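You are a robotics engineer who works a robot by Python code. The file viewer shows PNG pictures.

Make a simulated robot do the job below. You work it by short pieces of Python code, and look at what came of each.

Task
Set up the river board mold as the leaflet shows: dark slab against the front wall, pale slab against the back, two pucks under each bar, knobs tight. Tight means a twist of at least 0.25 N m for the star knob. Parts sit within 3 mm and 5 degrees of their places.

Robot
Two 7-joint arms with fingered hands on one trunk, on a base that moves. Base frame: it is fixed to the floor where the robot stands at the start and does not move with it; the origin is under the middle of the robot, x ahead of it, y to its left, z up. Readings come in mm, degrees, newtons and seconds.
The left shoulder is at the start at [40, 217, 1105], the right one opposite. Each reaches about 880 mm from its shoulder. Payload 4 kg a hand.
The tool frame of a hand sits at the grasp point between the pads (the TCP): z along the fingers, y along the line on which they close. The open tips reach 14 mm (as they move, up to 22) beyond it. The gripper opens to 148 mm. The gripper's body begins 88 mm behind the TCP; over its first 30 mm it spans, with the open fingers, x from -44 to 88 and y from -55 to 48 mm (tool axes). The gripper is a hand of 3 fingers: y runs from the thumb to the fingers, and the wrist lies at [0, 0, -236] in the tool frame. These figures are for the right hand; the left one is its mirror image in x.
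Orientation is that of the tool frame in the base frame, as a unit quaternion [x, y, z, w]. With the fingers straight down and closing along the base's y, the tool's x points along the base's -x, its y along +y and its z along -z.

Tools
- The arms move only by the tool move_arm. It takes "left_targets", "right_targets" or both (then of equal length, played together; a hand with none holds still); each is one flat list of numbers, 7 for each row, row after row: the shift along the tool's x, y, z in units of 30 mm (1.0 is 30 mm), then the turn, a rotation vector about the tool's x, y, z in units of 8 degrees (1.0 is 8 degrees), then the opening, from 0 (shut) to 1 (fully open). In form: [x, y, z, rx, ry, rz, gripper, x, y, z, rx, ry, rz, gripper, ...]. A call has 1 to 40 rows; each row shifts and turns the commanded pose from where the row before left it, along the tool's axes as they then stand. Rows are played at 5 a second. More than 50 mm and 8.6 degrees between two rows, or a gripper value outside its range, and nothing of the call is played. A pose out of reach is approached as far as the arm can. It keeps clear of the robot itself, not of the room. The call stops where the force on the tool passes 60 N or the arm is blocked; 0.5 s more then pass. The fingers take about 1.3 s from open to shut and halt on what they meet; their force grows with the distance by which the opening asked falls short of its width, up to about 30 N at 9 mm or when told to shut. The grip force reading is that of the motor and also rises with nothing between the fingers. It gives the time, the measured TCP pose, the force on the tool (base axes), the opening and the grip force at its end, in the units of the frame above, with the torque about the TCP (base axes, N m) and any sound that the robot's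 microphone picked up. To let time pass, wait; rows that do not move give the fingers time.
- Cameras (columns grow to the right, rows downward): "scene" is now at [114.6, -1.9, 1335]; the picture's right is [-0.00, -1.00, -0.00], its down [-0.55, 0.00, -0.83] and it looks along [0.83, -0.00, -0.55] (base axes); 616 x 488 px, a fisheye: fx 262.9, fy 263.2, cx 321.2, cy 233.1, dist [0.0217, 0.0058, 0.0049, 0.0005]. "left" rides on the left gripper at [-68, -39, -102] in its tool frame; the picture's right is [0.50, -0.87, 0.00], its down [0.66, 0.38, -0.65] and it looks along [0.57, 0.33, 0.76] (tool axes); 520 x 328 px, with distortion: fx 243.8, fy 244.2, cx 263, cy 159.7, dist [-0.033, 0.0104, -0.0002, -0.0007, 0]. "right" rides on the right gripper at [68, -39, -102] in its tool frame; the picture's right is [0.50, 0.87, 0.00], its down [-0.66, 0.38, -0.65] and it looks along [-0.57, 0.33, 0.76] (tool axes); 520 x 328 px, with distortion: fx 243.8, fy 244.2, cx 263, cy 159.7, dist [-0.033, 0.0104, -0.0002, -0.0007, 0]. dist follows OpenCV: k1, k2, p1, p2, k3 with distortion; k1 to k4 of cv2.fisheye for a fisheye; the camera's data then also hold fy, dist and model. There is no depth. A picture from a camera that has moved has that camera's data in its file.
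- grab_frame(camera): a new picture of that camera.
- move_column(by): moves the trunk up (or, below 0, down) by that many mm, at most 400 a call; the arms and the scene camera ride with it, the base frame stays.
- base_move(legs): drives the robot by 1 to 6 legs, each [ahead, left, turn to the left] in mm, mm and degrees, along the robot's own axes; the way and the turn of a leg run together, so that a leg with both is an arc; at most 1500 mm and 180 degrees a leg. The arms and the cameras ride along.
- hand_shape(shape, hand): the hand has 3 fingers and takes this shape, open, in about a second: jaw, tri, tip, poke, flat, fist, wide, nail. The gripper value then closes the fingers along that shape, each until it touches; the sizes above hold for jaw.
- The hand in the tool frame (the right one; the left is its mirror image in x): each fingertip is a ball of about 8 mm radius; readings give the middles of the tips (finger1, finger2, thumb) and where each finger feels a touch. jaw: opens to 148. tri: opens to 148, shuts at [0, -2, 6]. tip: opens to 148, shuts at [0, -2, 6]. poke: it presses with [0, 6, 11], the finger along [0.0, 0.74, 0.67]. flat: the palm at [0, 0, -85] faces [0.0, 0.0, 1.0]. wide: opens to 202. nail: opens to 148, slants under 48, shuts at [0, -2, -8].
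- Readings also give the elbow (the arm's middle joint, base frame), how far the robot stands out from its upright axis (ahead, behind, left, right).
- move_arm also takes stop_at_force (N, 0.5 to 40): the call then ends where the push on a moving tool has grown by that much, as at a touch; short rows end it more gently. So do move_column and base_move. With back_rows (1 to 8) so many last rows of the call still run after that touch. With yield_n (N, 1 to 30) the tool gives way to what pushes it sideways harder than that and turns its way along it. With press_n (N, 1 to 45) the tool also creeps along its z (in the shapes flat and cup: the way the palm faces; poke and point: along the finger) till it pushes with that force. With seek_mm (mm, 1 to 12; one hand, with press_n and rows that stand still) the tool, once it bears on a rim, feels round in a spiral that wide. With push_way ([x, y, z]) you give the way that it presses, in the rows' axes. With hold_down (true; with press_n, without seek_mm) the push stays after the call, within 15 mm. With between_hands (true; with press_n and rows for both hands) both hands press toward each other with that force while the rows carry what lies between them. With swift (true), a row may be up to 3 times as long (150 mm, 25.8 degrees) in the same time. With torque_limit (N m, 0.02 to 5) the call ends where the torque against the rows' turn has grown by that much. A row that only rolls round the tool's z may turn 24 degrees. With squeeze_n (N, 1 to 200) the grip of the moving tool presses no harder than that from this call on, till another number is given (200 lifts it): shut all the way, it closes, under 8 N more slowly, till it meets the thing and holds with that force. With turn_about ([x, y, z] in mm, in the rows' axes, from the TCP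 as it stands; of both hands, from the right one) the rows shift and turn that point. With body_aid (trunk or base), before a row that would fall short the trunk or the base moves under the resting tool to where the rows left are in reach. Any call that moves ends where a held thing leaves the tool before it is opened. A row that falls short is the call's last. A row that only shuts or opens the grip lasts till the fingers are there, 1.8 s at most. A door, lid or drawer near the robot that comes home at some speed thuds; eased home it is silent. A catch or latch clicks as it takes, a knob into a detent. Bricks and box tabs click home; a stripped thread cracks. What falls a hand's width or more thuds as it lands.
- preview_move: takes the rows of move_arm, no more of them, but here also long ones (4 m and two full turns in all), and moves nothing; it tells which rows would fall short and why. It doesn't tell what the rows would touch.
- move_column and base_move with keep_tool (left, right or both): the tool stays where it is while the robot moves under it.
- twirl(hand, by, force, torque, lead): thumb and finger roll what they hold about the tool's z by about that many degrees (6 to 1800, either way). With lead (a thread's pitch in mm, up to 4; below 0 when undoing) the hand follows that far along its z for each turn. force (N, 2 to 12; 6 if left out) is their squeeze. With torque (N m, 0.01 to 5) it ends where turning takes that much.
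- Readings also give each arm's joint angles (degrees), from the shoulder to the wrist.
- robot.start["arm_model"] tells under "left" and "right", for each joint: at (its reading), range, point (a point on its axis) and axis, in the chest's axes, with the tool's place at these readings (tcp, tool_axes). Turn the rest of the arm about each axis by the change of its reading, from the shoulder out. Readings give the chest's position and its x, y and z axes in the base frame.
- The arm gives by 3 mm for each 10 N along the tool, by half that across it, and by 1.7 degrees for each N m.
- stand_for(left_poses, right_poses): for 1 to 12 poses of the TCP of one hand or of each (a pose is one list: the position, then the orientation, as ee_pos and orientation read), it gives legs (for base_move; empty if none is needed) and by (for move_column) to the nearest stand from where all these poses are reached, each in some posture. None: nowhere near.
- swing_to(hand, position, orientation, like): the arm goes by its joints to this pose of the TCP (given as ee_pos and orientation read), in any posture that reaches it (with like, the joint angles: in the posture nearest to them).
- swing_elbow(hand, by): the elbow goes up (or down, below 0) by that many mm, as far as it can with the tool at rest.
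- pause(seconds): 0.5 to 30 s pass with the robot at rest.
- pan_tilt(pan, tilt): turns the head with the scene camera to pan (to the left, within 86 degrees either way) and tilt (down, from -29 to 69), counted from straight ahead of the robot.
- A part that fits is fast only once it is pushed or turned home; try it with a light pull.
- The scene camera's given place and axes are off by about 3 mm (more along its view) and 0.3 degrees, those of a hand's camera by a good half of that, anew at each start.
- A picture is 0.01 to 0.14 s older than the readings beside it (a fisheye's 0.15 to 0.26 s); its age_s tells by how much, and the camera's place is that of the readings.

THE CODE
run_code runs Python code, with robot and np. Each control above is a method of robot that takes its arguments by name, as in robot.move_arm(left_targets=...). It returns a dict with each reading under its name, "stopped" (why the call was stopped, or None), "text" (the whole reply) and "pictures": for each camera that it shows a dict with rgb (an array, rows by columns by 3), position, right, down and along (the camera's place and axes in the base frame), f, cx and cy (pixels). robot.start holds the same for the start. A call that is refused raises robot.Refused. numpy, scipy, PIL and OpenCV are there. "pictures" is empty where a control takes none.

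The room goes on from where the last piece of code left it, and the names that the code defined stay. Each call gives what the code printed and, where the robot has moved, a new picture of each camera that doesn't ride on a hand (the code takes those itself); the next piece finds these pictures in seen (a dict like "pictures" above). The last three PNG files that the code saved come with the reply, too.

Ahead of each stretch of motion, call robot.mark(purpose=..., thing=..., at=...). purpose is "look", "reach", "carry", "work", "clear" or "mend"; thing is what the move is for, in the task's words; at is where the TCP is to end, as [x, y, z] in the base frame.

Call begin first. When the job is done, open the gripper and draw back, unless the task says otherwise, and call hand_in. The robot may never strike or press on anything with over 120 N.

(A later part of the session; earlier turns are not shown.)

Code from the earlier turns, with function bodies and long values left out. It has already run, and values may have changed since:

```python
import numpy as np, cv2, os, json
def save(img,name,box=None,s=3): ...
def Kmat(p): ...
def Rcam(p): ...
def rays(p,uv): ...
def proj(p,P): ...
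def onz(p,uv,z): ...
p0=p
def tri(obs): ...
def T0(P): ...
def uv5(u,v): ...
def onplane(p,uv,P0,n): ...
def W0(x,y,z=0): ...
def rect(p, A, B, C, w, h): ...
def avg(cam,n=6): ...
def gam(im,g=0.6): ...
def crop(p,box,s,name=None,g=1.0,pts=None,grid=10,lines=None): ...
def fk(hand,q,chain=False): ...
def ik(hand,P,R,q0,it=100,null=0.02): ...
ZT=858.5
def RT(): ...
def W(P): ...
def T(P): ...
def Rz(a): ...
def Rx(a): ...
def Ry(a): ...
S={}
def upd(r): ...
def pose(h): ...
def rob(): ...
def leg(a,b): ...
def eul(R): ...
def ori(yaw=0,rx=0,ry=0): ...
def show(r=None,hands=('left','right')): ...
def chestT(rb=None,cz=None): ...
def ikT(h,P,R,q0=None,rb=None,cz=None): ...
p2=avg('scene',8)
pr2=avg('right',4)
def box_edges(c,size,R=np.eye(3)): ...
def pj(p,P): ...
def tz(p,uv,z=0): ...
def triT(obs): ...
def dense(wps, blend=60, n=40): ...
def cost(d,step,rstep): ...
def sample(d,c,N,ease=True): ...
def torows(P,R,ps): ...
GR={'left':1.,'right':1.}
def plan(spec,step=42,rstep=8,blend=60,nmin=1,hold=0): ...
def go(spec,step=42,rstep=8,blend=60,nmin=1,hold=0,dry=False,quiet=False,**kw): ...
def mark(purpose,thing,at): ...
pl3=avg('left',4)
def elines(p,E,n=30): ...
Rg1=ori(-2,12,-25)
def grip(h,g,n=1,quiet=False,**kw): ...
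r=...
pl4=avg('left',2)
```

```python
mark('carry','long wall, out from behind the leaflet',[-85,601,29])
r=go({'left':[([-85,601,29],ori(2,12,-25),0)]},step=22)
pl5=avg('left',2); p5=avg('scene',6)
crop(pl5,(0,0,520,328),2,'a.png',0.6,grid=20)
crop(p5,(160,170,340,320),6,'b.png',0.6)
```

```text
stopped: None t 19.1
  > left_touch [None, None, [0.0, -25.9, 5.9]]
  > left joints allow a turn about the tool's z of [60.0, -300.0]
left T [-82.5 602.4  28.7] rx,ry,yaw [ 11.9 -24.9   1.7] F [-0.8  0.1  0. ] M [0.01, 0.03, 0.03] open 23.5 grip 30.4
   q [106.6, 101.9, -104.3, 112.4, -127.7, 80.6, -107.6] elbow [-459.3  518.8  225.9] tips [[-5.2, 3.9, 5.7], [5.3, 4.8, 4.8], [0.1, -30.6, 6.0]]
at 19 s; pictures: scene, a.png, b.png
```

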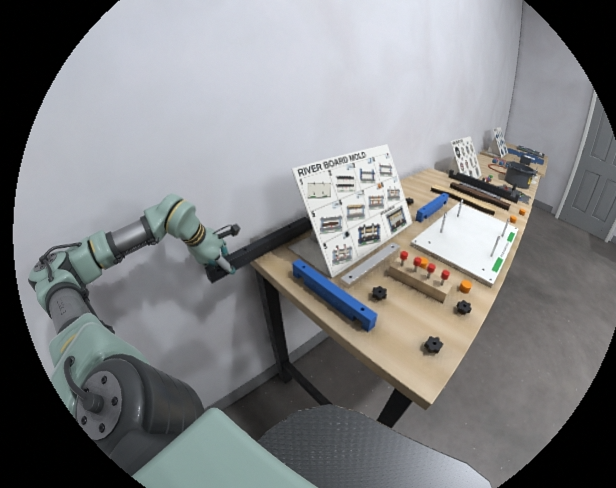

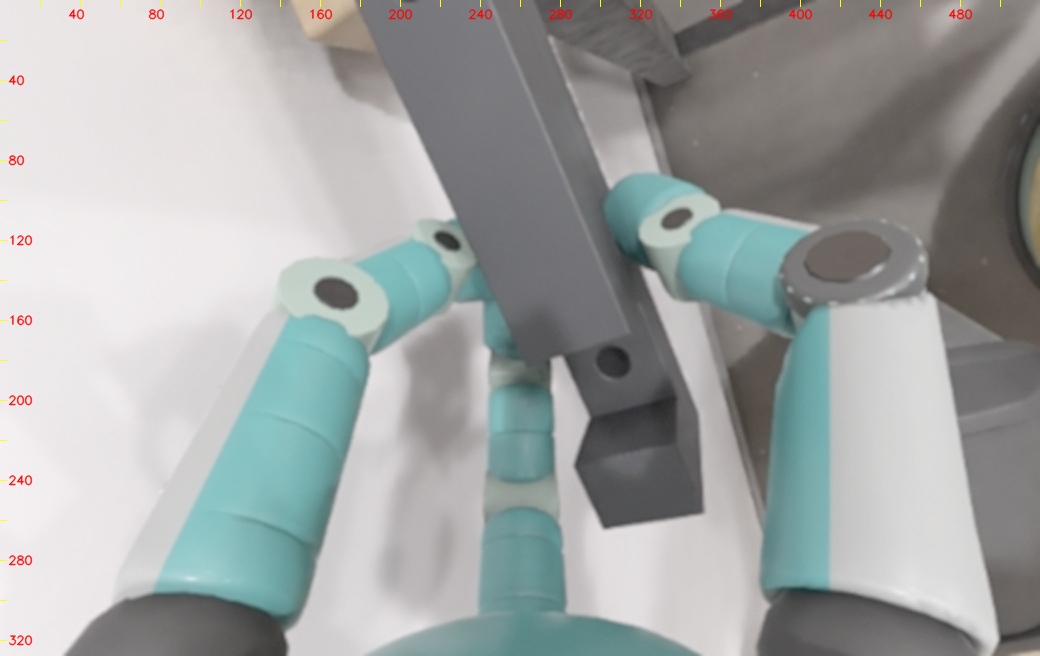

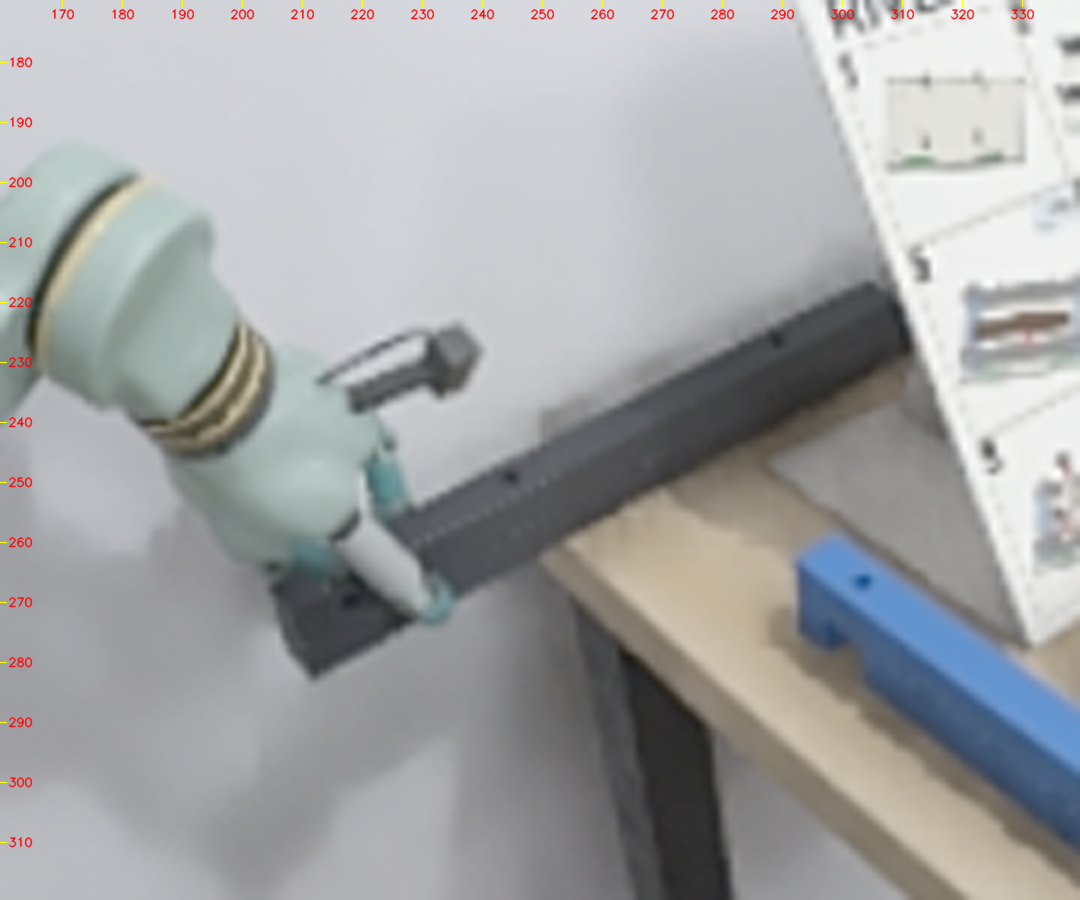

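```python
h=tz(p5,[(244.8,249),(289,226),(303.5,216.5)],44); print(h,(h[0]+h[1])/2)
print('bottom front',tz(p5,[(212,282.7),(250,262),(280,246),(311,229)],0))
print('hand cam top',tz(pl5,[(302,264),(351,256),(263,182),(314,166),(206,0),(183,1)],43))
print('hand cam bottom',tz(pl5,[(349,201),(271,1)],0))
print('skirting',tz(pl5,[(327,60),(382,270),(321,60)],-ZT))
print(triT([(pl5,(302,264)),(p5,(204.5,268))]), triT([(pl5,(349,201)),(p5,(212,282.7))]), triT([(pl5,(306.5,180.5)),(p5,(218,269.3))]))
```

```text
[[-15.  597.3  44. ]
 [153.4 609.3  44. ]
 [226.1 624.6  44. ]] [ 69.2 603.3  44. ]
bottom front [[-139.8  581.5    0. ]
 [ -11.1  588.1    0. ]
 [ 101.6  592.9    0. ]
 [ 238.   601.3    0. ]]
hand cam top [[-146.5  597.7   43. ]
 [-142.7  571.6   43. ]
 [ -97.2  601.2   43. ]
 [ -94.8  574.8   43. ]
 [ -17.3  594.5   43. ]
 [ -12.7  604.5   43. ]]
hand cam bottom [[-137.6  573.8    0. ]
 [ -16.1  581.1    0. ]]
skirting [[  -18.7   671.5  -858.5]
 [-1002.5   696.1  -858.5]
 [  -10.5   692.2  -858.5]]
(array([-143.7,  596. ,   45.6]), [array([ 0.3, -0.7]), array([-0.1, -0.1])]) (array([-138.9,  575.3,    2.5]), [array([-2.1,  4.2]), array([1. , 0.4])]) (array([-109. ,  587.4,   26.4]), [array([-1.5,  2.8]), array([0.6, 0.2])])
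at 19 s; pictures: none, as the robot has not moved
```

```python
mark('reach','long wall, at its middle',[67,610,34])
r=grip('left',.48,quiet=True)
r=go({'left':[([67,610,34],ori(4,2,0),.48)]},step=25)
pl6=avg('left',3); p6=avg('scene',6)
crop(pl6,(0,0,520,328),2,'a.png',0.6,grid=20)
crop(p6,(180,130,360,300),6,'b.png',0.6)
```

```text
stopped: None t 22.2
  > left joints allow a turn about the tool's z of [40.0, -320.0]
left T [ 67.6 610.5  35. ] rx,ry,yaw [1.6 0.1 4.4] F [0.  0.4 0.1] M [0.02, 0.0, -0.01] open 71.7 grip 0.0
   q [103.1, 58.7, -109.7, 58.0, -113.9, 103.7, -132.2] elbow [-200.9  506.2  285.7] tips [[-38.4, 22.2, 6.0], [38.1, 22.5, 5.6], [0.6, -43.6, 6.4]]
at 22 s; pictures: scene, a.png, b.png
```

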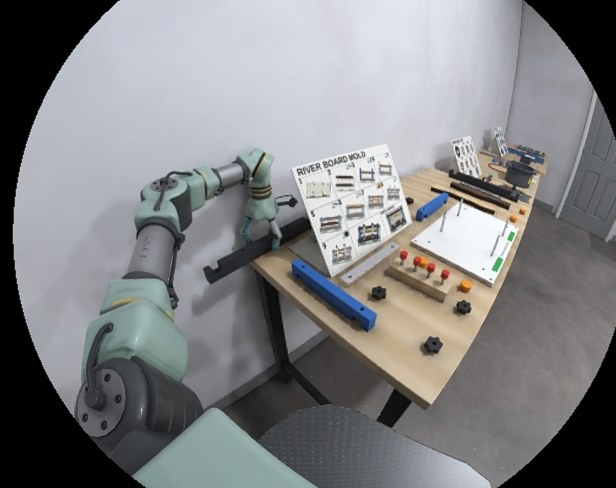

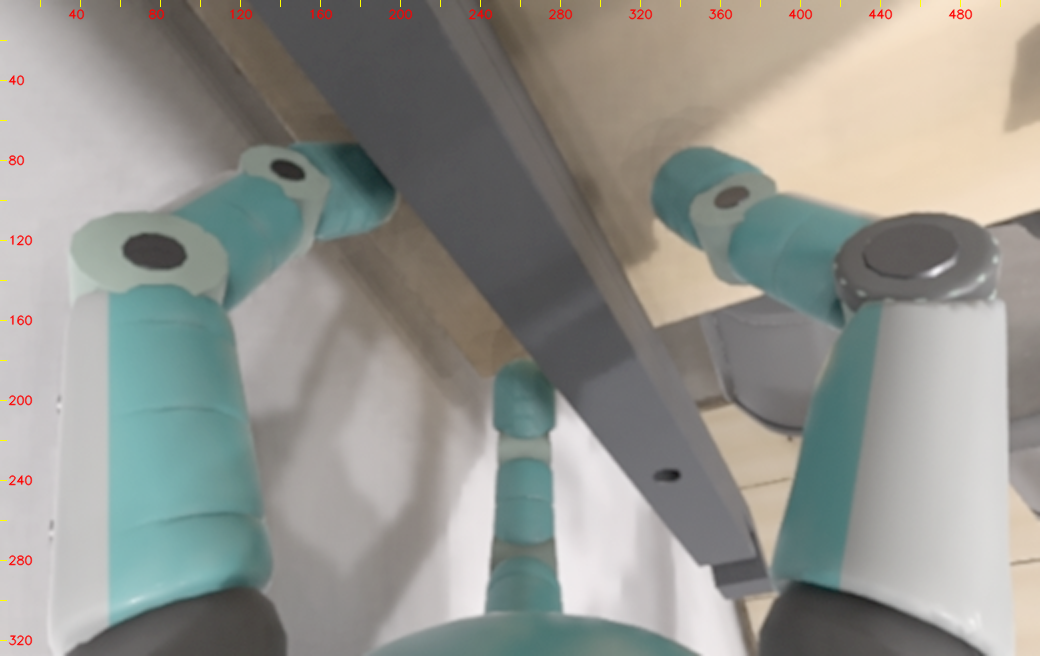

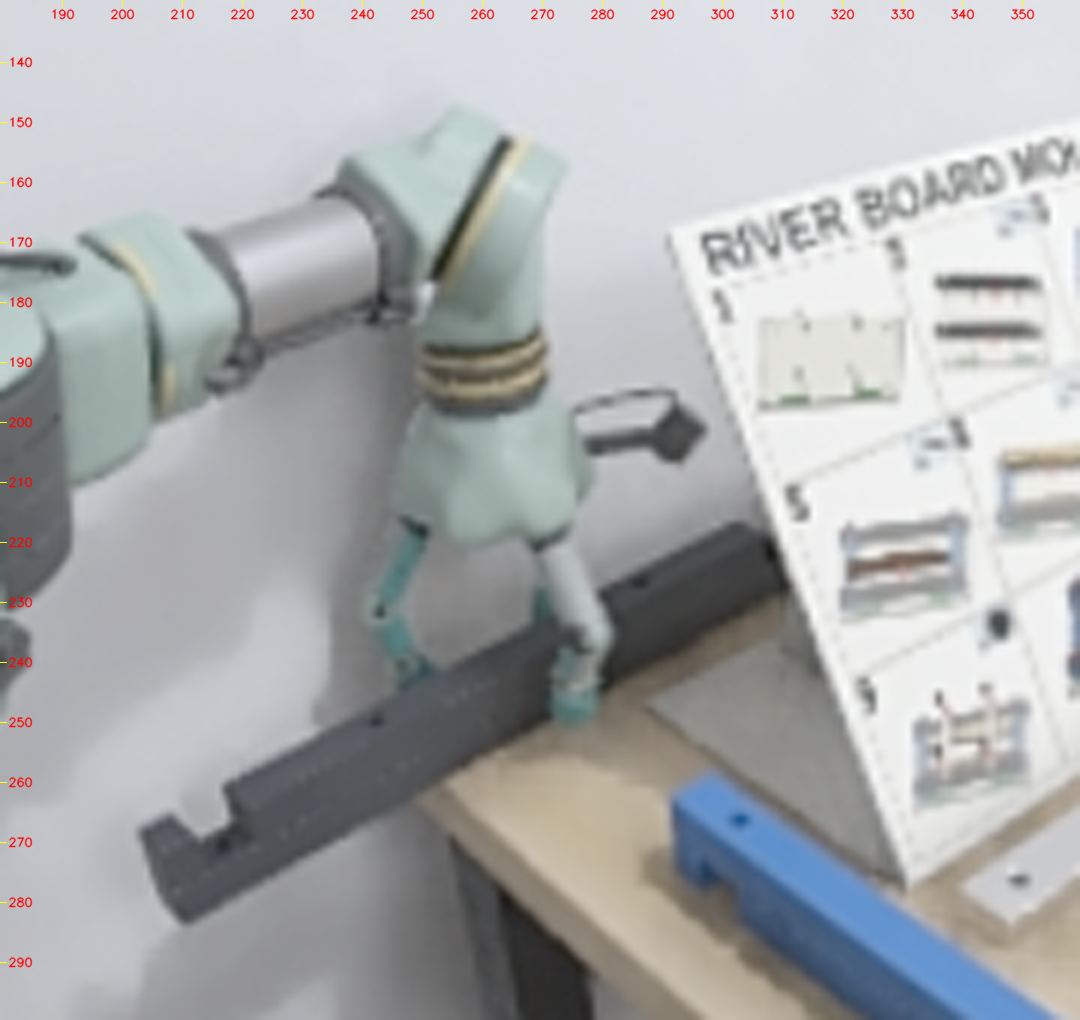

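```python
h=tz(p6,[(242.2,249.5),(286.3,226.3)],44); print(h,h.mean(0))
print(triT([(pl6,(333.3,237.3)),(p6,(242.2,249.5))]))
for z in(42,44,46): print(z,tz(pl6,[(333.3,237.3),(134,1),(213,1),(350,282),(378,279),(362,299)],z).round(1).tolist())
```

```text
[[-21.4 598.9  44. ]
 [146.1 612.   44. ]] [ 62.3 605.5  44. ]
(array([-20.4, 598.5,  42. ]), [array([-1.3,  2.5]), array([0.5, 0.5])])
42 [[-17.7, 596.9, 42.0], [145.1, 618.6, 42.0], [133.9, 595.4, 42.0], [-96.5, 602.4, 42.0], [-99.8, 578.8, 42.0], [-142.6, 600.2, 42.0]]
44 [[-14.3, 596.4, 44.0], [145.0, 617.6, 44.0], [134.0, 594.9, 44.0], [-91.4, 601.7, 44.0], [-94.6, 578.6, 44.0], [-136.4, 599.6, 44.0]]
46 [[-10.8, 595.8, 46.0], [144.8, 616.6, 46.0], [134.1, 594.4, 46.0], [-86.2, 601.1, 46.0], [-89.3, 578.5, 46.0], [-130.3, 599.0, 46.0]]
at 22 s; pictures: none, as the robot has not moved
```

```python
mark('reach','long wall, at its middle',[65.5,611,34])
r=go({'left':[([65.5,611,34],ori(4,1.6,0),.14)]},hold=6)
mark('carry','long wall',[55,608,55])
r=go({'left':[([55,608,55],ori(4,1.6,0),.14)]},step=10,hold=2)
pl7=avg('left',3); p7=avg('scene',4)
crop(pl7,(0,0,520,328),2,'a.png',0.6,grid=20)
crop(p7,(180,130,360,300),6,'b.png',0.6)
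```

```text
stopped: None t 24.2
  > left_mean force [0.15, -0.14, -0.02]
  > left_touch [[-3.5, 6.4, 3.2], [3.9, 6.2, 3.3], [0.1, -20.7, 4.1]]
  > right_mean force [0.14, -0.05, 0.03]
  > left joints allow a turn about the tool's z of [40.0, -320.0]
left T [ 65.6 612.3  32.7] rx,ry,yaw [1.7 0.  3.8] F [0.1 0.4 0.1] M [0.0, -0.01, -0.01] open 30.8 grip 29.9
   q [103.0, 59.1, -109.7, 58.4, -113.9, 103.4, -132.5] elbow [-201.2  509.8  283. ] tips [[-6.2, 10.0, 0.4], [6.2, 10.1, 0.3], [-0.1, -24.8, 5.7]]
stopped: None t 25.6
  > left_mean force [-0.49, 0.09, -3.83]
  > left_touch [[-5.8, 3.6, 4.2], [5.7, 3.8, 4.0], [-0.2, -21.6, 4.8]]
  > right_mean force [-0.04, 0.2, -0.06]
  > left joints allow a turn about the tool's z of [40.0, -320.0]
left T [ 53.8 607.   54. ] rx,ry,yaw [ 1.8 -0.1  3.6] F [-0.6  0.3 -4.2] M [0.03, 0.02, 0.0] open 30.9 grip 29.8
   q [107.0, 61.1, -110.7, 62.7, -115.8, 106.8, -132.1] elbow [-216.   514.7  295.4] tips [[-6.0, 9.5, 0.2], [7.4, 9.1, 0.4], [-0.3, -25.8, 4.7]]
at 26 s; pictures: scene, a.png, b.png
```

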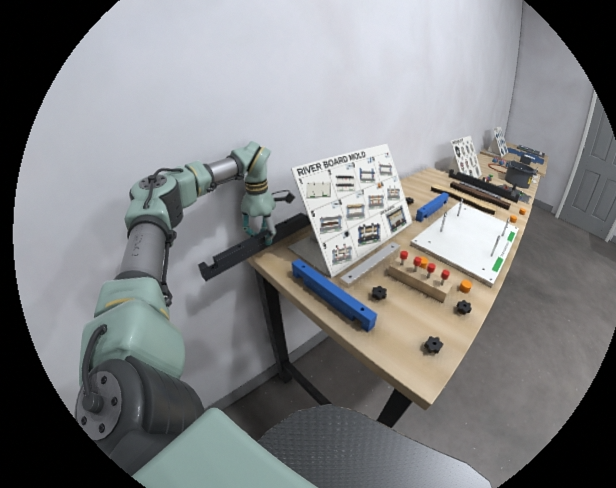

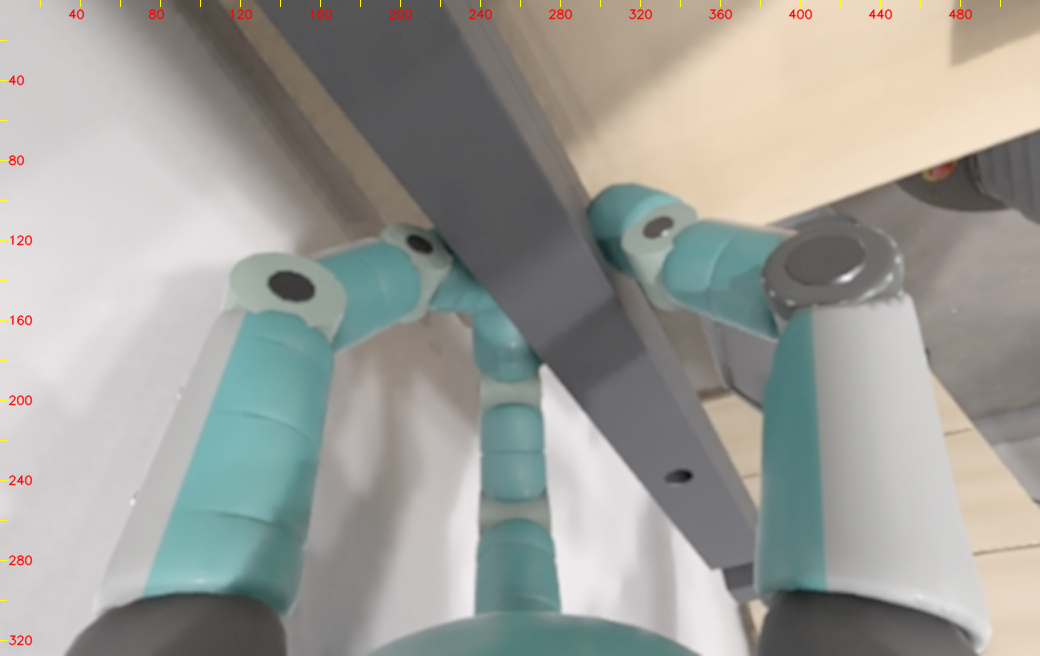

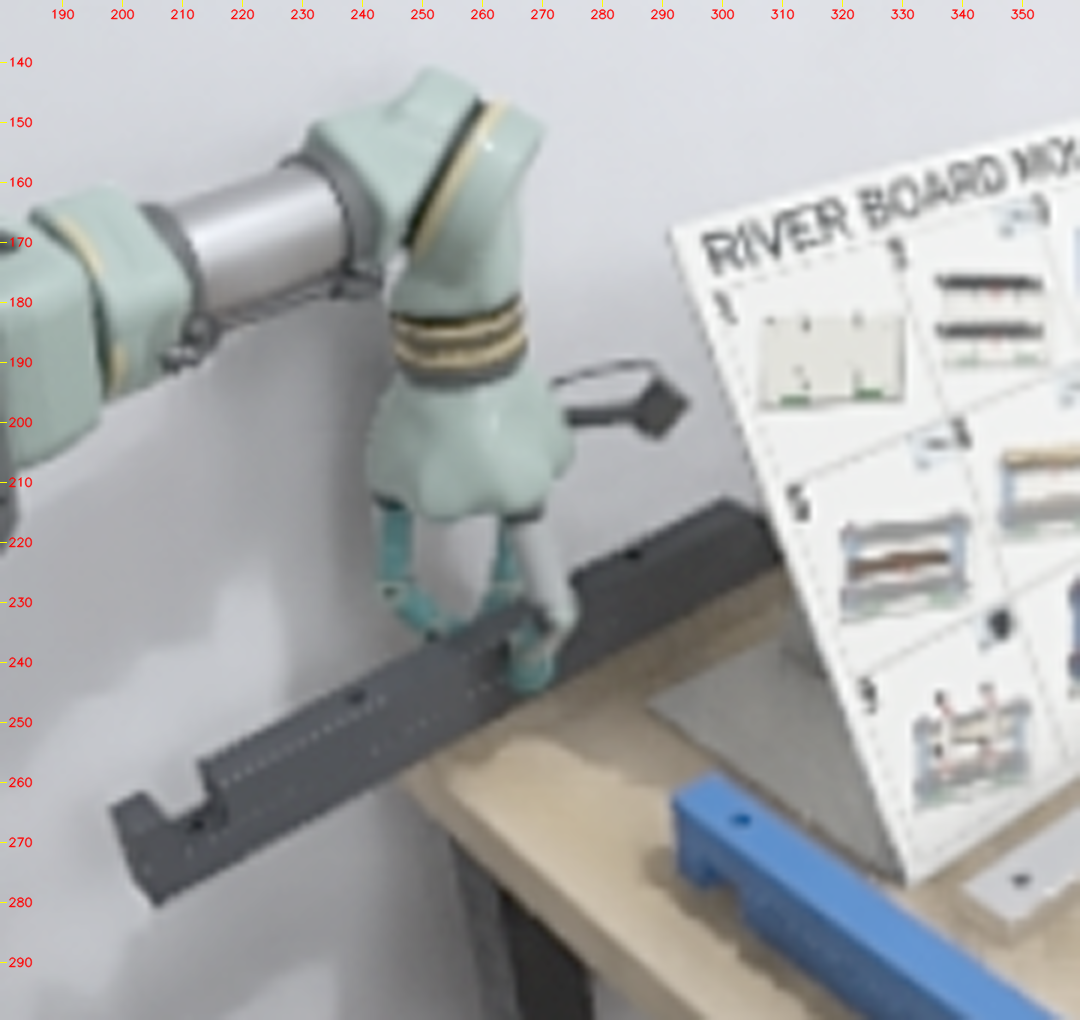

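```python
wp={'left':[([-128,598,80],ori(4,1.6,0),.14),([-105,465,120],ori(48,0,0),.14),([-5,345,140],ori(102,0,0),.14)]}
pl=go(wp,step=35,rstep=7,blend=[30,60],dry=True)
q=S['left_joint angles']
for P,R,g in pl['left'][::2]:
    q,e,a,el,wr=ikT('left',P,R,q); print(P,'ends',P+R@[205,-10,0],P+R@[-205,-10,0],'el',el,q.round(),e)
def arc(a,L,n=8):
    out=[]
    for t in np.linspace(0,1,n):
        th=np.radians(L[2])*t; d=np.array(L[:2])*t
        if abs(th)>1e-4: d=np.array([[np.sin(th),-(1-np.cos(th))],[1-np.cos(th),np.sin(th)]])/th@d
        out.append(np.r_[a[:2]+(Rz(a[2])@np.r_[d,0])[:2],a[2]+L[2]*t])
    return out
a=rob(); stops=[a,np.array([-170,-360,32]),np.array([613,-295,90])]
lh=Rz(-a[2])@np.r_[np.array([-5,345])-a[:2],0]; print(lh)
for s,t in zip(stops[:-1],stops[1:]):
    for x in arc(s,leg(s,t)):
        f=lambda v:(x[:2]+(Rz(x[2])@np.array(v))[:2]).round()
        print(x.round(),'corner',np.hypot(min(x[0],0),x[1]).round(),'wall',f(lh+[0,205,0]),f(lh-[0,205,0]),'R',f([410,-560,0]))
```

```text
21 rows: every row is in reach
left fingertips at the last pose, as now bent (base frame): [[802.0, -80.0, 997.0], [798.0, -92.0, 997.0], [833.0, -95.0, 993.0]]
[ 37.3 606.1  56.4] ends [-166.7  583.    55.4] [242.5 609.3  56.7] el [-231.1  520.1  290.4] [ 107.   64. -109.   67. -118.  108. -131.] 0.0
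[-28.8 602.9  65.8] ends [-232.6  579.3   65. ] [176.5 606.5  66. ] el [-301.2  536.8  279.3] [ 111.   75. -107.   82. -125.  115. -131.] 0.0
[-94.8 599.6  75.2] ends [-298.6  575.6   74.5] [110.4 603.7  75.4] el [-364.   540.1  257.2] [ 105.   86.  -94.   93. -134.  126. -135.] 0.0
[-123.6  574.    87.2] ends [-322.2  522.1   86.3] [ 79.  606.4  87.6] el [-392.   537.7  252.6] [  81.   90.  -66.  101. -137.  132. -127.] 0.0
[-116.9  533.9   99.3] ends [-298.1  437.5   98.4] [ 72.8 612.2  99.9] el [-383.6  538.7  253.6] [  90.   89.  -72.  108. -136.  136. -108.] 0.0
[-108.2  494.2  110.8] ends [-262.2  358.6  110.3] [ 58.3 614.2 111.2] el [-369.7  539.7  261. ] [ 107.   86.  -88.  114. -133.  137.  -87.] 0.0
[-93.1 458.1 119.9] ends [-211.7  290.6  119.9] [ 41.2 613.3 119.9] el [-348.   539.7  275. ] [ 115.   83.  -96.  117. -128.  134.  -64.] 0.0
[-72.8 426.7 126.3] ends [-149.5  236.3  126.3] [ 22.  608.7 126.3] el [-320.   537.1  292.4] [ 119.   77. -100.  118. -122.  129.  -41.] 0.0
[-48.3 396.9 131.3] ends [-78.9 194.  131.3] [  1.9 595.9 131.3] el [-287.1  530.5  310.4] [ 119.   71. -102.  118. -118.  124.  -20.] 0.0
[-23.6 367.3 136.3] ends [ -6.5 162.7 136.3] [-20.6 572.5 136.3] el [-253.2  519.9  327.1] [ 119.   65. -102.  117. -114.  120.    0.] 0.0
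[ -5. 345. 140.] ends [ 47.4 146.6 140. ] [-37.8 547.6 140. ] el [-228.   509.3  338.7] [ 119.   61. -103.  115. -112.  118.   15.] 0.0
[409.6 315.8   0. ]
[-340.  -49.   12.] corner 344.0 wall [-48. 546.] [ 38. 144.] R [ 177. -512.]
[-323.  -97.   15.] corner 337.0 wall [-60. 512.] [ 45. 115.] R [ 217. -533.]
[-303. -144.   18.] corner 335.0 wall [-71. 477.] [54. 86.] R [ 258. -552.]
[-281. -189.   21.] corner 339.0 wall [-80. 442.] [64. 58.] R [ 300. -570.]
[-256. -234.   23.] corner 347.0 wall [-87. 407.] [76. 30.] R [ 343. -585.]
[-230. -277.   26.] corner 360.0 wall [-93. 371.] [89.  3.] R [ 386. -598.]
[-201. -319.   29.] corner 377.0 wall [-97. 335.] [103. -23.] R [ 430. -609.]
[-170. -360.   32.] corner 398.0 wall [-99. 299.] [119. -49.] R [ 474. -618.]
[-170. -360.   32.] corner 398.0 wall [-99. 299.] [119. -49.] R [ 474. -618.]
[ -60. -400.   40.] corner 405.0 wall [-84. 262.] [181. -51.] R [ 615. -562.]
[  55. -424.   49.] corner 424.0 wall [-65. 227.] [242. -44.] R [ 746. -487.]
[ 171. -431.   57.] corner 431.0 wall [-41. 196.] [303. -28.] R [ 864. -394.]
[ 288. -422.   65.] corner 422.0 wall [-12. 169.] [360.  -4.] R [ 969. -285.]
[ 402. -395.   73.] corner 395.0 wall [ 20. 146.] [413.  29.] R [1056. -162.]
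[ 511. -353.   82.] corner 353.0 wall [ 55. 128.] [461.  68.] R [1124.  -28.]
[ 613. -295.   90.] corner 295.0 wall [ 92. 115.] [502. 115.] R [1173.  115.]
at 26 s; pictures: scene
```

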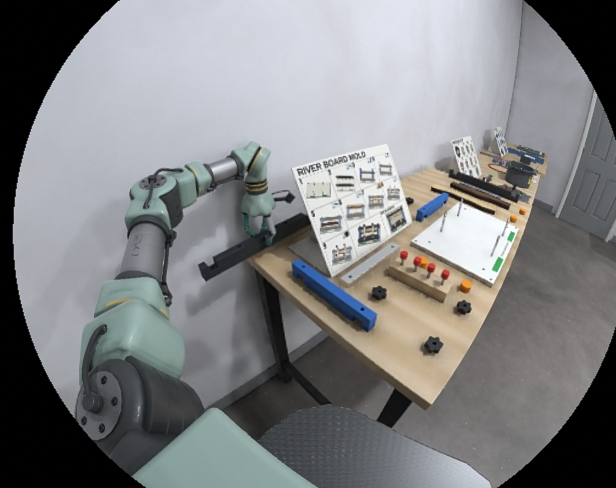

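```python
mark('carry','long wall',[-5,345,140])
r=go(wp,step=35,rstep=7,blend=[30,60])
if not r['stopped']:
    mark('carry','long wall',[-5,345,220])
    r=upd(robot.move_column(by=80)); show(r)
pl8=avg('left',2)
crop(pl8,(0,0,520,328),2,'a.png',0.6,grid=20)
```

```text
stopped: None t 30.4
  > left_touch [[-6.4, 3.8, 4.2], [6.2, 3.9, 3.9], [-0.1, -22.2, 4.4]]
  > left joints allow a turn about the tool's z of [190.0, -180.0]
left T [ -3.1 342.8 139.2] rx,ry,yaw [ -0.2  -0.2 102.2] F [-1.3  0.5 -3.5] M [-0.01, 0.04, -0.03] open 31.4 grip 30.1
   q [113.9, 61.5, -94.8, 115.9, -115.4, 123.2, 13.1] elbow [-227.8  509.6  320.5] tips [[-6.0, 9.5, 0.2], [7.0, 7.9, 0.9], [-0.3, -25.8, 4.7]]
stopped: None t 32.0
  > left_touch [[-6.1, 4.5, 3.6], [6.6, 3.8, 4.5], [0.4, -21.8, 4.9]]
left T [ -3.4 343.3 219. ] rx,ry,yaw [ -0.2  -0.1 102.1] F [-0.7 -0.3 -4. ] M [0.02, 0.03, 0.01] open 31.4 grip 29.8
   q [113.5, 61.7, -94.8, 116.1, -115.5, 122.7, 13.2] elbow [-226.7  507.7  403.9] tips [[-6.0, 9.5, 0.2], [7.0, 7.9, 0.9], [-0.3, -25.8, 4.7]]
right T [ 177.9 -511.5  227.8] rx,ry,yaw [ 0.1  0.  11.8] F [0.5 0.4 1.1] M [-0.01, 0.04, -0.02] open 147.9 grip 0.0
   q [-21.6, 115.2, 17.9, 84.1, -99.3, 105.3, 58.9] elbow [-101.1 -552.8  464.7] tips [[71.2, 40.8, 6.1], [-70.9, 41.0, 6.2], [0.0, -81.6, 6.1]]
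at 32 s; pictures: scene, a.png
```

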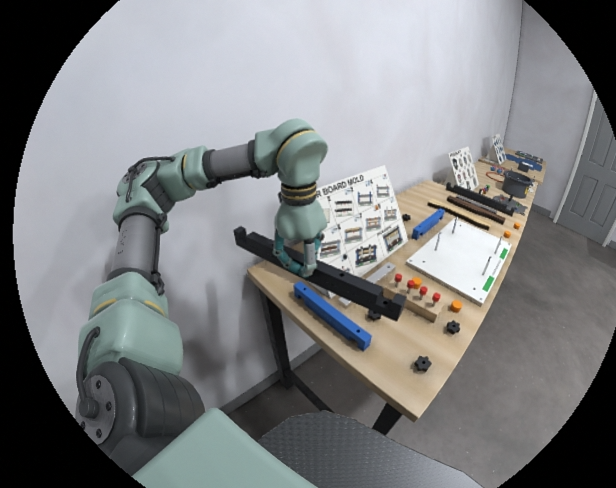

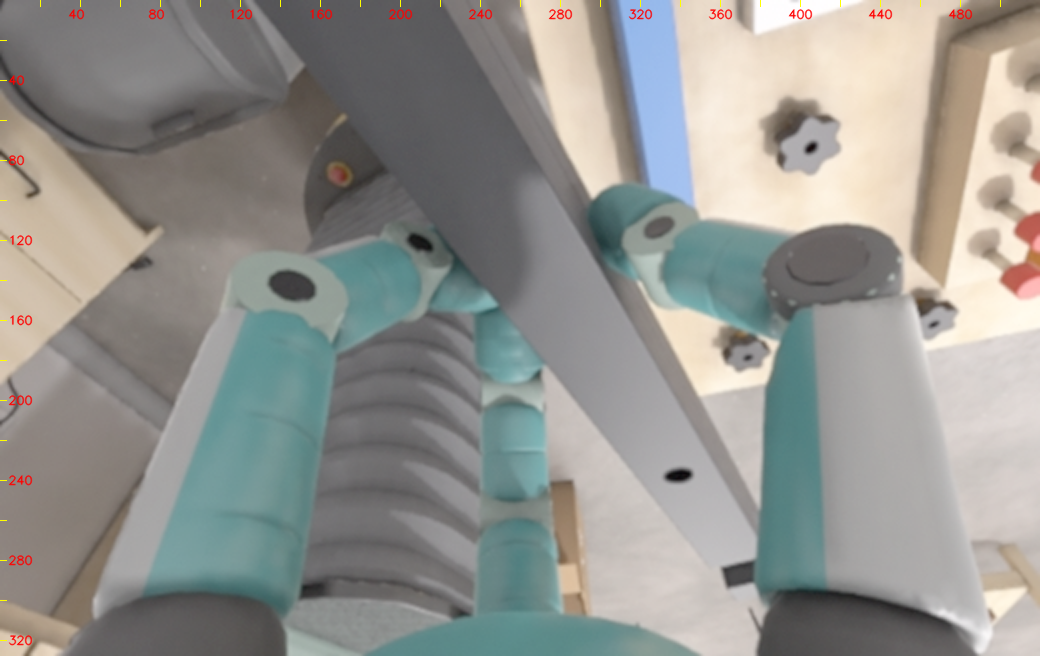

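```python
p8=avg('scene',6); pl8=avg('left',3); pose8=pose('left')
a=rob(); stops=[a,np.array([-170,-360,32]),np.array([613,-295,90])]
legs=[leg(s,t) for s,t in zip(stops[:-1],stops[1:])]; print(legs)
mark('carry','long wall',[297,115,219])
r=upd(robot.base_move(legs=legs)); show(r); print(rob())
r=upd(robot.pan_tilt(pan=0,tilt=50))
```

```text
[[41.48663187064137, -353.9391884631386, 20.02377065116882], [455.6641037185905, -682.0661610865284, 58.00000000000001]]
stopped: None t 39.2
  > left_touch [[-5.6, 4.1, 4.5], [5.6, 3.9, 3.1], [-0.1, -21.3, 5.0]]
  > cut short leg 2
left T [312.9 115.1 218.5] rx,ry,yaw [  0.2   0.2 179.2] F [ 0.6  0.4 -3.6] M [-0.02, 0.04, 0.05] open 31.4 grip 30.3
   q [113.7, 61.5, -94.9, 116.3, -115.7, 123.1, 13.3] elbow [105.6 -64.7 403.2] tips [[-6.0, 9.5, 0.2], [6.9, 9.0, 1.2], [-0.3, -25.8, 4.7]]
right T [1187.6   99.2  228.6] rx,ry,yaw [-0.1  0.1 88.8] F [0.8 0.3 0.4] M [-0.0, -0.01, 0.01] open 147.9 grip 0.0
   q [-21.4, 115.3, 17.9, 84.1, -99.3, 105.4, 58.9] elbow [1167.7 -180.6  470.1] tips [[71.2, 40.8, 6.1], [-70.9, 41.0, 6.2], [0.0, -81.6, 6.1]]
[ 621.5 -294.2   88.9]
at 41 s; pictures: scene
```

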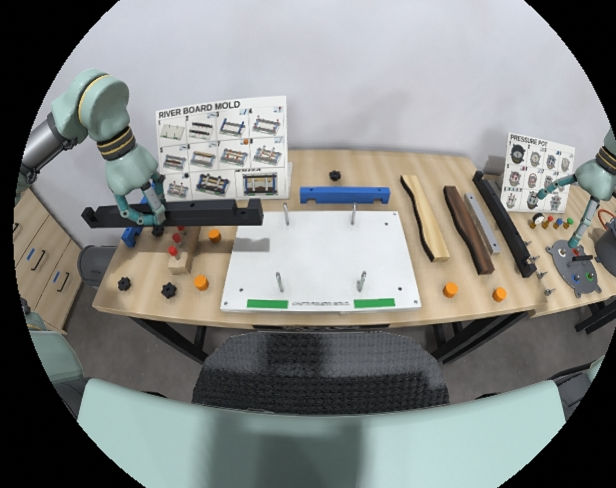

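```python
p9=avg('scene',12); pl9=avg('left',4); pr9=avg('right',4); pose9=pose('left')
crop(p9,(150,90,300,210),8,'a.png',1.0)
crop(p9,(210,165,440,320),5,'b.png',0.9)
crop(p9,(390,155,560,320),6,'c.png',0.7)
```

```text
at 41 s; pictures: a.png, b.png, c.png
```

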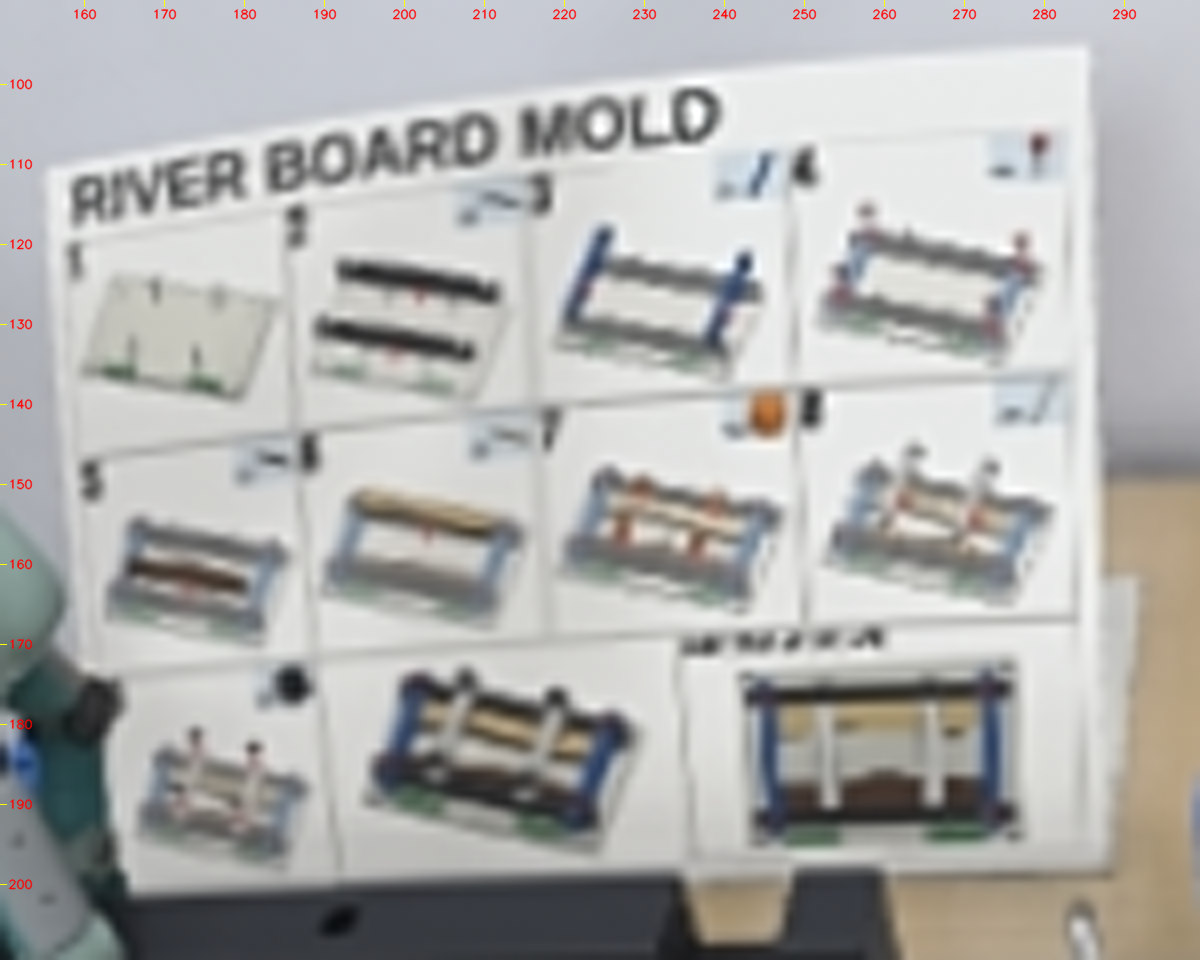

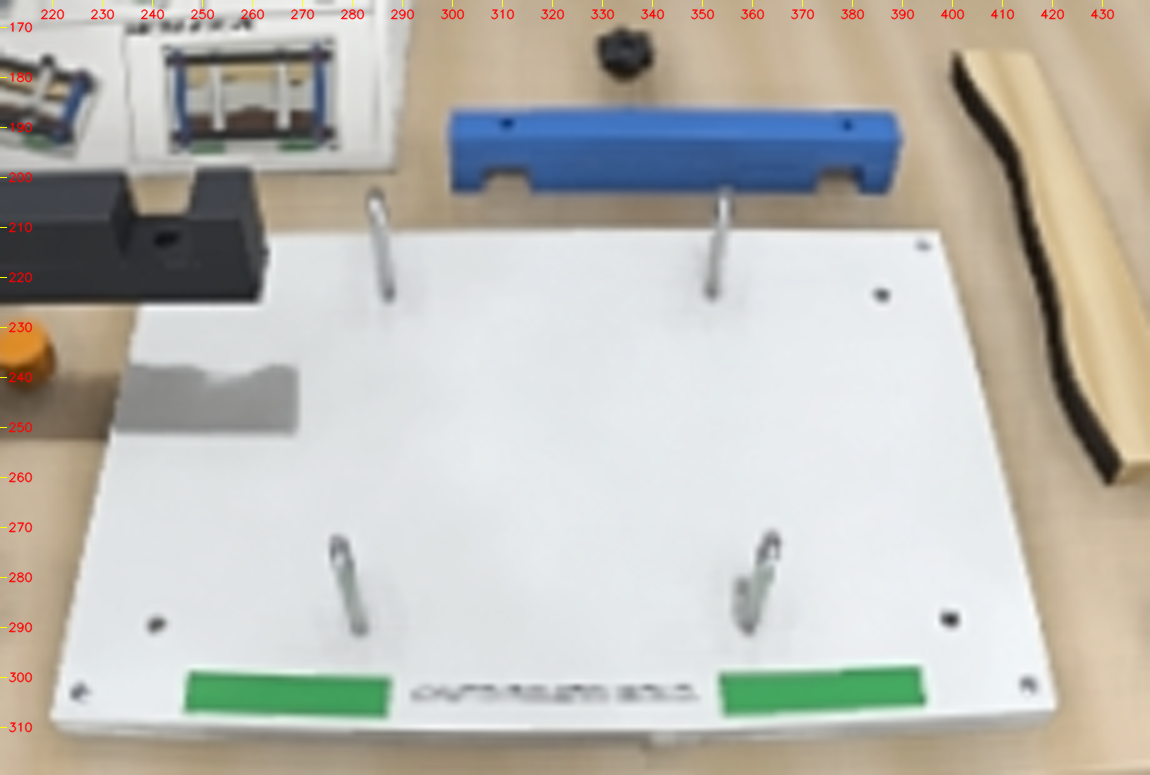

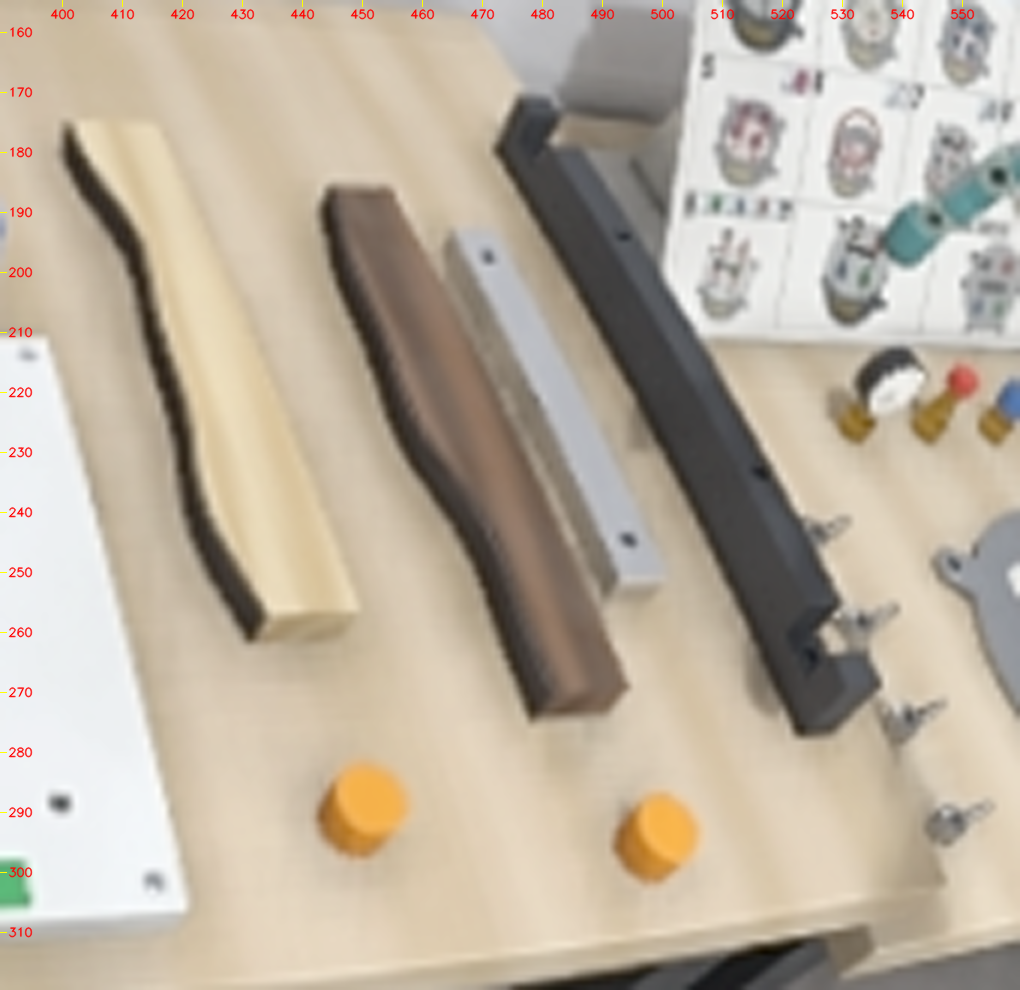

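```python
crop(pl9,(0,0,520,328),2,'a.png',0.8,grid=20)
crop(pr9,(0,0,520,328),2,'b.png',0.8,grid=20)
crop(p9,(75,170,275,320),6,'c.png',0.7)
```

```text
at 41 s; pictures: a.png, b.png, c.png
```

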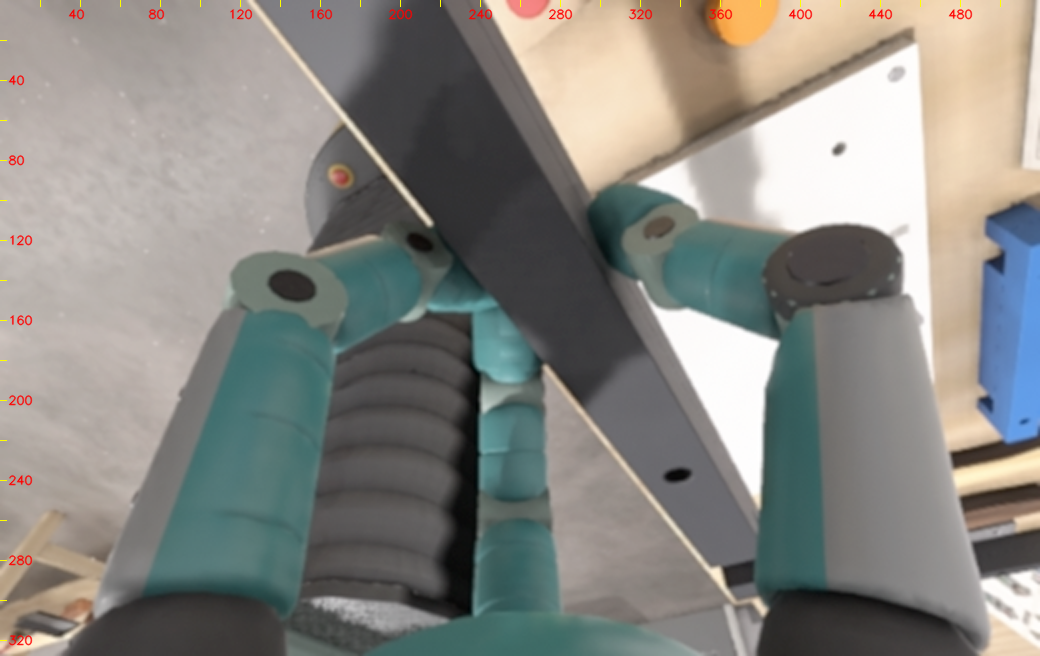

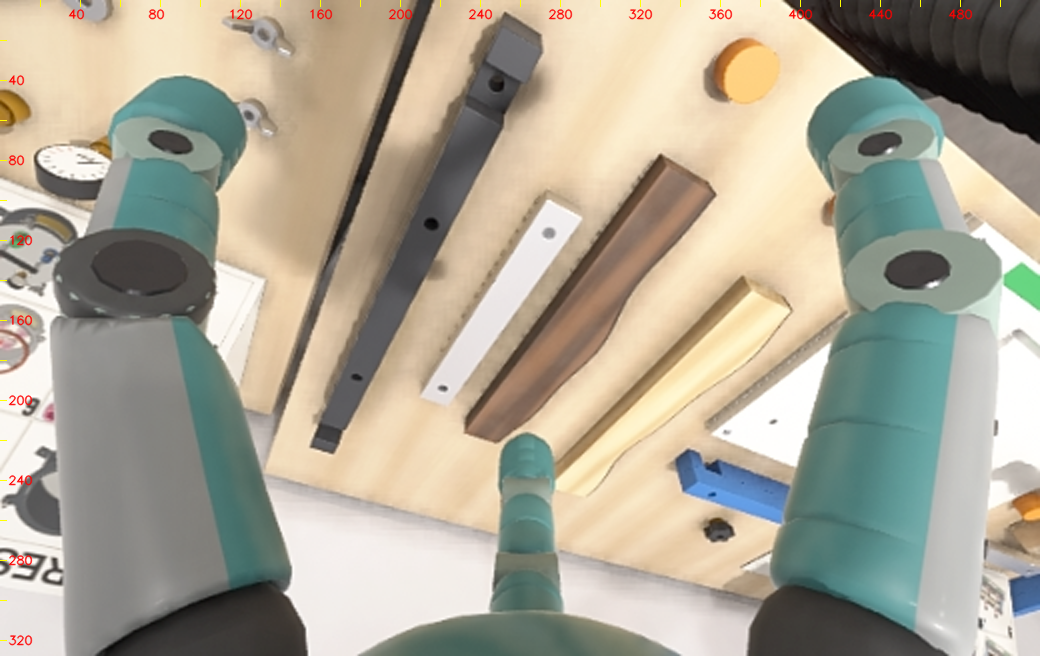

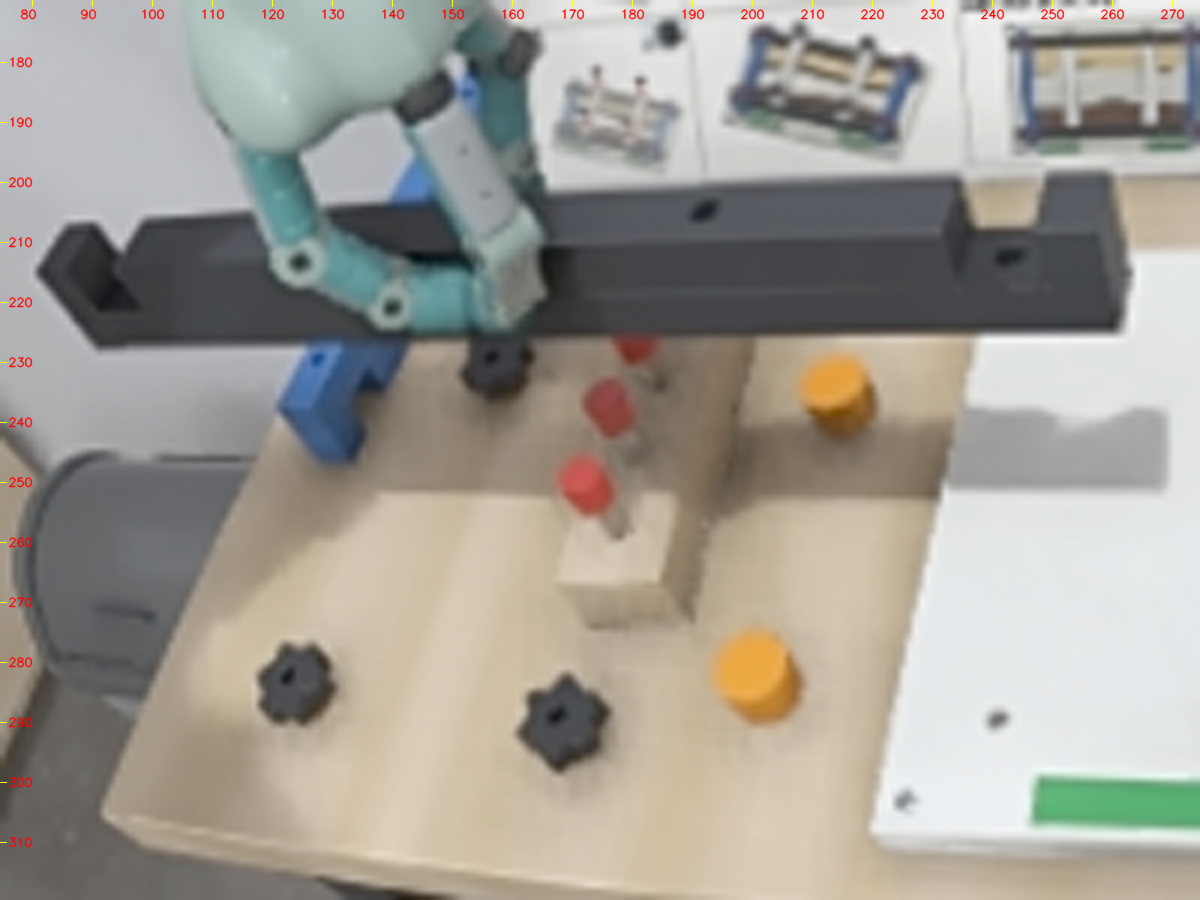

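```python
def blob(p,uv,r=3,dark=True,chan=None,it=3,show=False):
    g=p['rgb'].astype(float); g=g.mean(2) if chan is None else g@np.array(chan,float)
    if not dark: g=-g
    c=np.array(uv,float); H,Wd=g.shape
    for _ in range(it):
        R_=int(r*1.5+2); x0,y0=int(round(c[0])),int(round(c[1]))
        yy,xx=np.mgrid[max(0,y0-R_):min(H,y0+R_+1),max(0,x0-R_):min(Wd,x0+R_+1)]
        d=np.hypot(xx-c[0],yy-c[1]); v=g[yy,xx]
        bg=np.median(v[(d>r)&(d<=r+1.5)]); lo=v[d<=r].min()
        w=np.clip((bg-v)/(bg-lo+1e-6)-0.3,0,0.5)*(d<=r)
        if w.sum()==0: break
        c=np.array([(w*xx).sum(),(w*yy).sum()])/w.sum()
    return tuple(np.round(c,2))
for nm,p_,ps_ in(('pl8',pl8,pose8),('pl9',pl9,pose9)):
    print(nm,np.round(ps_[1].T@(T(p_['position'])-ps_[0]),2), np.round(ps_[1].T@RT().T@Rcam(p_),4).tolist())
ps_=pose('right'); print(np.round(ps_[1].T@(T(pr9['position'])-ps_[0]),2), np.round(ps_[1].T@RT().T@Rcam(pr9),4).tolist())
crop(p2,(400,190,530,330),8,'a.png',0.8)
crop(p8,(370,180,530,380),6,'b.png',0.8)
crop(pr2,(0,0,520,328),2,'c.png',0.8,grid=20)
```

```text
pl8 [-67.2 -38.6 -99.2] [[0.4992, 0.6561, 0.566], [-0.8664, 0.3788, 0.3253], [-0.0009, -0.6528, 0.7575]]
pl9 [ -66.2  -38.5 -100.2] [[0.4981, 0.6556, 0.5676], [-0.867, 0.3768, 0.3258], [-0.0003, -0.6544, 0.7561]]
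[  67.8  -37.6 -103.4] [[0.5007, -0.654, -0.5671], [0.8656, 0.3787, 0.3275], [0.0005, -0.6548, 0.7558]]
at 41 s; pictures: a.png, b.png, c.png
```

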